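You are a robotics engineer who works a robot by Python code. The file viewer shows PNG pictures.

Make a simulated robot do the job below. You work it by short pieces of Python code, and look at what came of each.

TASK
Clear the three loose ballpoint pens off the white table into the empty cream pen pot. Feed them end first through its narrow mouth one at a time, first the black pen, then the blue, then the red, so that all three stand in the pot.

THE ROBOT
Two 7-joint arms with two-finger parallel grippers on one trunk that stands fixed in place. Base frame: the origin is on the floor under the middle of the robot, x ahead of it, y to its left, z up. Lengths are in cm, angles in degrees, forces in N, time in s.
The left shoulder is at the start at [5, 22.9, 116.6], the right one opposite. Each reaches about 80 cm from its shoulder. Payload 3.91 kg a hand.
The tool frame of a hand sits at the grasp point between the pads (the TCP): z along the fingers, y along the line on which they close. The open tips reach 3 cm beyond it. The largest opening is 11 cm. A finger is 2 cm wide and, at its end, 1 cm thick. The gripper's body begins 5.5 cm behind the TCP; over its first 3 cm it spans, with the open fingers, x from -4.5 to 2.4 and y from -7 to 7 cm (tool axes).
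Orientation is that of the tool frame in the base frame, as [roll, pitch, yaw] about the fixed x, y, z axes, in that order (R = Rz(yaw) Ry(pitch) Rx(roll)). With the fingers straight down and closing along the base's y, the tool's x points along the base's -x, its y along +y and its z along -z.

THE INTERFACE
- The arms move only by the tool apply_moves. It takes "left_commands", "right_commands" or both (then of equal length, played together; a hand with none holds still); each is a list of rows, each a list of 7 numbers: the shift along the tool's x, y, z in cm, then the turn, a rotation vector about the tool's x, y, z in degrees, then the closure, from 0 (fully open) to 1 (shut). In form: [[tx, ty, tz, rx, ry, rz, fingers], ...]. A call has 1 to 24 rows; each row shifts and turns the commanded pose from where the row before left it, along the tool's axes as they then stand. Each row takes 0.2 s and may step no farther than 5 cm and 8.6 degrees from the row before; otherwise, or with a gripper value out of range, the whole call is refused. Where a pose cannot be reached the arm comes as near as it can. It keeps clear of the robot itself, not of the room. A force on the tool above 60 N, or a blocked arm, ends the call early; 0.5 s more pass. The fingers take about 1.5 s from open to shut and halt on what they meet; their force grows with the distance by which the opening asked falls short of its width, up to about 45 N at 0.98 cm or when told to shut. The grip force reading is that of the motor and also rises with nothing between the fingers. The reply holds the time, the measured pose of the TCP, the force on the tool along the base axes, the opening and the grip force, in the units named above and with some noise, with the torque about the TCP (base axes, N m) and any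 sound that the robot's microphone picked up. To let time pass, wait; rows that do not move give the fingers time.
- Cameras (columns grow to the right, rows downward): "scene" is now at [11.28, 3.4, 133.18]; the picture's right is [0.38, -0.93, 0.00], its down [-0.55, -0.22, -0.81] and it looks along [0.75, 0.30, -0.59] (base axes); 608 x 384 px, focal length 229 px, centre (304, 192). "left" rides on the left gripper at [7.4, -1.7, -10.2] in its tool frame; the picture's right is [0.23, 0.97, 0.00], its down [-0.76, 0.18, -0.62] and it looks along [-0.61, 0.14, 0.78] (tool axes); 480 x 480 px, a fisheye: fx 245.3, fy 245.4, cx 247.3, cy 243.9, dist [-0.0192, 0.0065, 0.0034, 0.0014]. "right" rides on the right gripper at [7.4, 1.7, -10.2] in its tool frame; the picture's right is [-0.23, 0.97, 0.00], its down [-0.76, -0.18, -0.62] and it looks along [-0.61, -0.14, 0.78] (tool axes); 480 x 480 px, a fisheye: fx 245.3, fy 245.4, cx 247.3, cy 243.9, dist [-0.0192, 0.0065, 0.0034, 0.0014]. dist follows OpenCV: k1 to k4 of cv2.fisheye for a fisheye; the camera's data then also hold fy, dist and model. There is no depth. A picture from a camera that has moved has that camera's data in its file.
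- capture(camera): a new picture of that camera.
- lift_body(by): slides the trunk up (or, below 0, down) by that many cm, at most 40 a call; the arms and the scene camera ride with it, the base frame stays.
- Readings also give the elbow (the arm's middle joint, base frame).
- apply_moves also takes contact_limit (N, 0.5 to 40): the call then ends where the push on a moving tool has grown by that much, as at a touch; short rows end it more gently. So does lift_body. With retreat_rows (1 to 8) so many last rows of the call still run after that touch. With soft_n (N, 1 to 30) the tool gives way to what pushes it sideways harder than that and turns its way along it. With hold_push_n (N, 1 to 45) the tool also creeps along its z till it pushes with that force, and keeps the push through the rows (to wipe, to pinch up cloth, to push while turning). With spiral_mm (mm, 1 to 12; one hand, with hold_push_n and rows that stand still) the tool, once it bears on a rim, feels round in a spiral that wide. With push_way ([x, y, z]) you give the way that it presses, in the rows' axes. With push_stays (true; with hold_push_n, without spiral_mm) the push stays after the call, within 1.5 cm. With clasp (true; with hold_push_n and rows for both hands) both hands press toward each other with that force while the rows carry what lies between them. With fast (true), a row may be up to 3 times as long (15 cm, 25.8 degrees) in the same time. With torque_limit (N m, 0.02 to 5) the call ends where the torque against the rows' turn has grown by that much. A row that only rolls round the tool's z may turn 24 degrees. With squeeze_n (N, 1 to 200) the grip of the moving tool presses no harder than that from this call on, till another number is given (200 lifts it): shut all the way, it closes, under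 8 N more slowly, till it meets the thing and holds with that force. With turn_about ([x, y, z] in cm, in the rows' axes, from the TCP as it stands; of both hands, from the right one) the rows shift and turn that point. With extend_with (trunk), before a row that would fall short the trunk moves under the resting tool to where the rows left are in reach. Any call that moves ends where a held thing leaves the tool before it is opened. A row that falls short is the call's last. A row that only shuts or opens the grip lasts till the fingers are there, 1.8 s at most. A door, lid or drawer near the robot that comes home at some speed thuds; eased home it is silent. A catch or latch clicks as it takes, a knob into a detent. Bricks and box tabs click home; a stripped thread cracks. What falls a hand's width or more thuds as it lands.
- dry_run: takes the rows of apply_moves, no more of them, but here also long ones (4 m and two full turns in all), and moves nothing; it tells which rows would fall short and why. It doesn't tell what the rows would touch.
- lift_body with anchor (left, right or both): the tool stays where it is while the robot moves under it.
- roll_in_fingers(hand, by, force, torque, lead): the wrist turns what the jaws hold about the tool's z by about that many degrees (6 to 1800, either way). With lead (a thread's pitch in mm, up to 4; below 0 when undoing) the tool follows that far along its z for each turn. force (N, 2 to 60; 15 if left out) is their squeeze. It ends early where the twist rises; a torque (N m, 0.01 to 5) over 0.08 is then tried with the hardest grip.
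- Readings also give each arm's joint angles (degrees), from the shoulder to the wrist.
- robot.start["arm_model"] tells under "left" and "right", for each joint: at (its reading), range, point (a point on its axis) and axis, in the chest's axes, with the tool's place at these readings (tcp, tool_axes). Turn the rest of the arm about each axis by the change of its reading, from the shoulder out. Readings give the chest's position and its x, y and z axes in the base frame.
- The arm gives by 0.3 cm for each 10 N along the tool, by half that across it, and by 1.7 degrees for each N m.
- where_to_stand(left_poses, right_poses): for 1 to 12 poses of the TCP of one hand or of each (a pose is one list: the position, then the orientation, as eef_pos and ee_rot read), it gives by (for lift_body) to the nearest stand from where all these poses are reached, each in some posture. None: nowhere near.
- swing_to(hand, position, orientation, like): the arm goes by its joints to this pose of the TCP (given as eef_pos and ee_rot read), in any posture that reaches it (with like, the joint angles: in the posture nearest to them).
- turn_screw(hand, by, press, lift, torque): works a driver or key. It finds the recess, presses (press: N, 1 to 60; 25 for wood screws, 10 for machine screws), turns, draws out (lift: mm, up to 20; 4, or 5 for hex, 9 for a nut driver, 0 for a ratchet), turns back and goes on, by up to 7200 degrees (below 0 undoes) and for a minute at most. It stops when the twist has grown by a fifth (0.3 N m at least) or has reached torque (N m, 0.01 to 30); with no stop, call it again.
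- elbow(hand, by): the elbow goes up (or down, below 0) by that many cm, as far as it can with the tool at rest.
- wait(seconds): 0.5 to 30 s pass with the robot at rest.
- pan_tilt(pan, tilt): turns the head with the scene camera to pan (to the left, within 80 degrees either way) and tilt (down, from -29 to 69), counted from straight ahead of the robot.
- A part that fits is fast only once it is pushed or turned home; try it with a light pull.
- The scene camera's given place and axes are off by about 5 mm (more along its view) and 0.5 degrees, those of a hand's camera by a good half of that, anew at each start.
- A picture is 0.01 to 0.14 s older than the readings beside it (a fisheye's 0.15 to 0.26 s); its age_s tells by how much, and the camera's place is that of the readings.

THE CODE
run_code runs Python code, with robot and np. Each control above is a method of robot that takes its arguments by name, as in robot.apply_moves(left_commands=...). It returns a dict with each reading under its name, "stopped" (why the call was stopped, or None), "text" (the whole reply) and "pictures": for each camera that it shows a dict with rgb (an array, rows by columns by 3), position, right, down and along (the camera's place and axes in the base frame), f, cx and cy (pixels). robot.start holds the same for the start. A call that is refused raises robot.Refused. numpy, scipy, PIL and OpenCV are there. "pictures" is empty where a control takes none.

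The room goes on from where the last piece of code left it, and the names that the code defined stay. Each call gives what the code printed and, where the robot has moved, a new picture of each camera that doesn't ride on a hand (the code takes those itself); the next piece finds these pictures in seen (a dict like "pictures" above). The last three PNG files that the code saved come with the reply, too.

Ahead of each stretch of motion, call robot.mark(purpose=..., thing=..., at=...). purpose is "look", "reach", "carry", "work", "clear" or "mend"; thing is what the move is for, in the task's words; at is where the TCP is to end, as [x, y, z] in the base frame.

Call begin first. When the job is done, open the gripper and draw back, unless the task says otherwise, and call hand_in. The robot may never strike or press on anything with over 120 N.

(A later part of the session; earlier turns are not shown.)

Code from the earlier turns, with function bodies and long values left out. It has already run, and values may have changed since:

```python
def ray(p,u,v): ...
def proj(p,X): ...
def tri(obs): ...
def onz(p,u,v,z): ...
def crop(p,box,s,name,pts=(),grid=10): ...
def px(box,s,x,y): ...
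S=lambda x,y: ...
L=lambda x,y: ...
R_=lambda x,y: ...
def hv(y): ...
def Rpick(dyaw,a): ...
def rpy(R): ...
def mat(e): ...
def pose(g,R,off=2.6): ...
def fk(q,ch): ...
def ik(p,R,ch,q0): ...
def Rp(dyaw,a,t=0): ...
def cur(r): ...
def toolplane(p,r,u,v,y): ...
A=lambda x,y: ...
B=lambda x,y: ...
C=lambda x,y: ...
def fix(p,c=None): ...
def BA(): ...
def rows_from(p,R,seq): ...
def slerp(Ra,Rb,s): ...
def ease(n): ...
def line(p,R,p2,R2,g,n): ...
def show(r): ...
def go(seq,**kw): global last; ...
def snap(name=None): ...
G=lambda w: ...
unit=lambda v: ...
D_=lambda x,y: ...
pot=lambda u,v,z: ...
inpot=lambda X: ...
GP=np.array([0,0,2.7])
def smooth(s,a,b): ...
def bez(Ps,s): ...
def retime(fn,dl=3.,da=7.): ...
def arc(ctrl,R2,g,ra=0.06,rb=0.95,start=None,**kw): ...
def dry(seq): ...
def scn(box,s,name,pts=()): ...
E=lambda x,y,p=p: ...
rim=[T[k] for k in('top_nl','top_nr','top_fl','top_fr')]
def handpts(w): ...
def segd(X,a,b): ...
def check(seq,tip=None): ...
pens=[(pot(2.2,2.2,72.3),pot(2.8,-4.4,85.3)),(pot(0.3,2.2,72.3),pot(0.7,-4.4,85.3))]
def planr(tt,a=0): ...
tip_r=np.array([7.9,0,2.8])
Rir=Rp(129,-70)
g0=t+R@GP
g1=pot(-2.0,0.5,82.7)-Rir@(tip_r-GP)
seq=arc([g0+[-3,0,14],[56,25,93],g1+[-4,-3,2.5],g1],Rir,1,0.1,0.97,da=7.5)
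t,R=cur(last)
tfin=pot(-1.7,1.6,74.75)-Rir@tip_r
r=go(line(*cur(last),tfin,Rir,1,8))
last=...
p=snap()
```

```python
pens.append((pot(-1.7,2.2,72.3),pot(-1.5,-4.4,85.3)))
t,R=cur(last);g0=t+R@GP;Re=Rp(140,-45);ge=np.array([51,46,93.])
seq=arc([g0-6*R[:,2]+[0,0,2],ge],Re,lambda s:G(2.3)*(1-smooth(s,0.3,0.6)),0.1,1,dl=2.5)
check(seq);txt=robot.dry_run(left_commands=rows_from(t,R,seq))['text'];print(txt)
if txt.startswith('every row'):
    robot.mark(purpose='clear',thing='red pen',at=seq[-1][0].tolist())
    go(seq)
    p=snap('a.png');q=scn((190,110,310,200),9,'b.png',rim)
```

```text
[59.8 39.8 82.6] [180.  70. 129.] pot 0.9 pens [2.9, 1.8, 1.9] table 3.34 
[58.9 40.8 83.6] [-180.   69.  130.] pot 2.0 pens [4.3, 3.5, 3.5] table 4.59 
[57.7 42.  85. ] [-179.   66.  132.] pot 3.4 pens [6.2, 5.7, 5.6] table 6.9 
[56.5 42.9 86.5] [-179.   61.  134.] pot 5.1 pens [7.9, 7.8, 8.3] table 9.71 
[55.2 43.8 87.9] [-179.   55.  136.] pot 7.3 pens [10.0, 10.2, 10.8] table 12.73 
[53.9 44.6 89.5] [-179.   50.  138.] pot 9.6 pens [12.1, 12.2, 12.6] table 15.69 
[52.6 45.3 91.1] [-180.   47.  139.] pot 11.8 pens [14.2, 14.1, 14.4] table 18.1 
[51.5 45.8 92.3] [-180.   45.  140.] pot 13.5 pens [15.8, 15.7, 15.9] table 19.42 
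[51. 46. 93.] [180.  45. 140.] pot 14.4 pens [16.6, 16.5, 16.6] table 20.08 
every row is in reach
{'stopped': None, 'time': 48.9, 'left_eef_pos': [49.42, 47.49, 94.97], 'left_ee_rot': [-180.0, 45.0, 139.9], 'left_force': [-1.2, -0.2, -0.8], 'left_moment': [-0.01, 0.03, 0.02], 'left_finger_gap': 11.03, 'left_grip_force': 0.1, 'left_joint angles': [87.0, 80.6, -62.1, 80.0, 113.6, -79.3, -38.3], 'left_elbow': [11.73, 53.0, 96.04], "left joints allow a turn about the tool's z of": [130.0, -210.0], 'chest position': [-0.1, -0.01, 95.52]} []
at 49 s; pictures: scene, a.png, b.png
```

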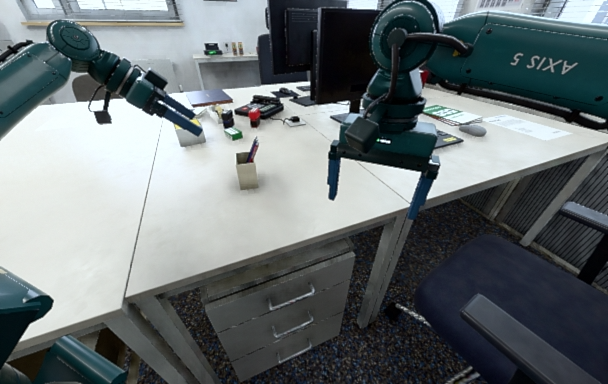

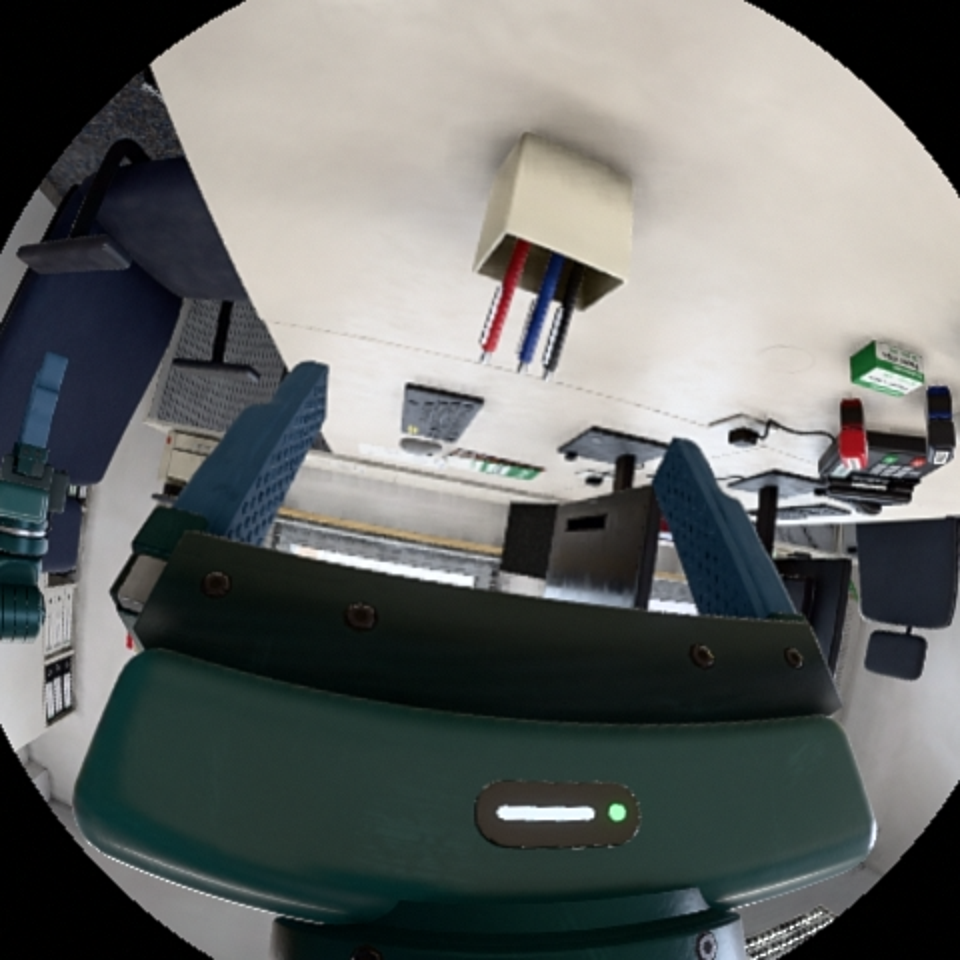

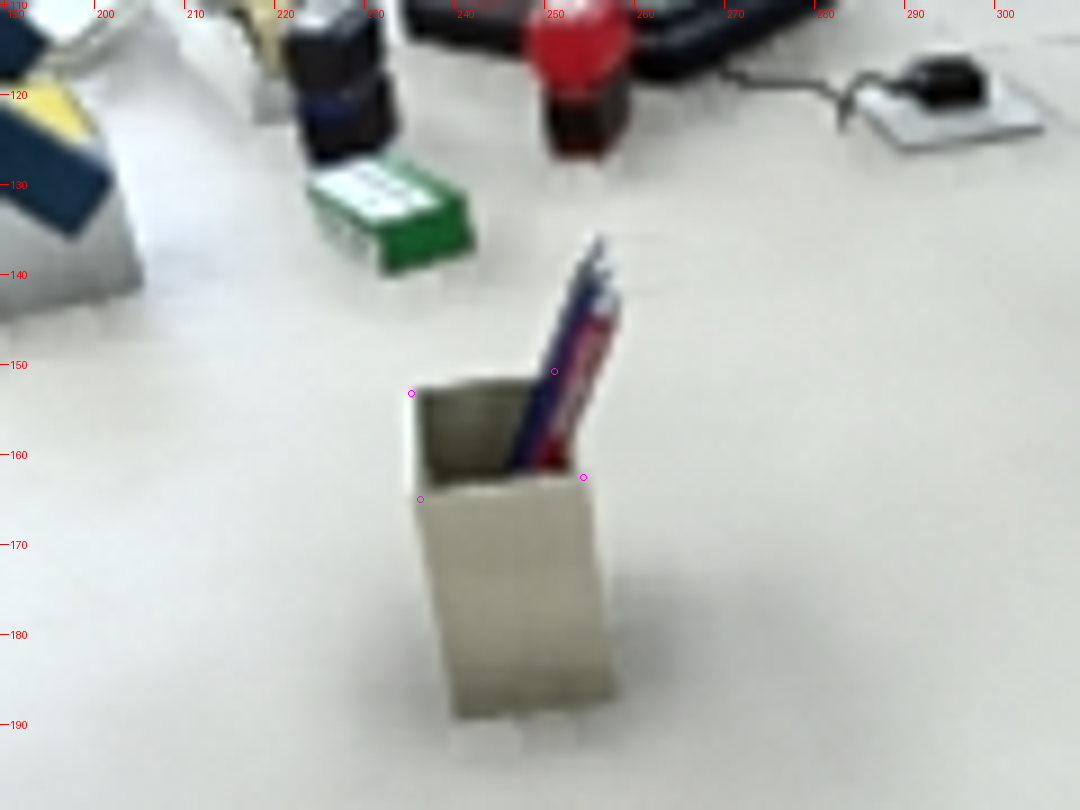

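Request:
hand_in()

```text
Handed in.
```

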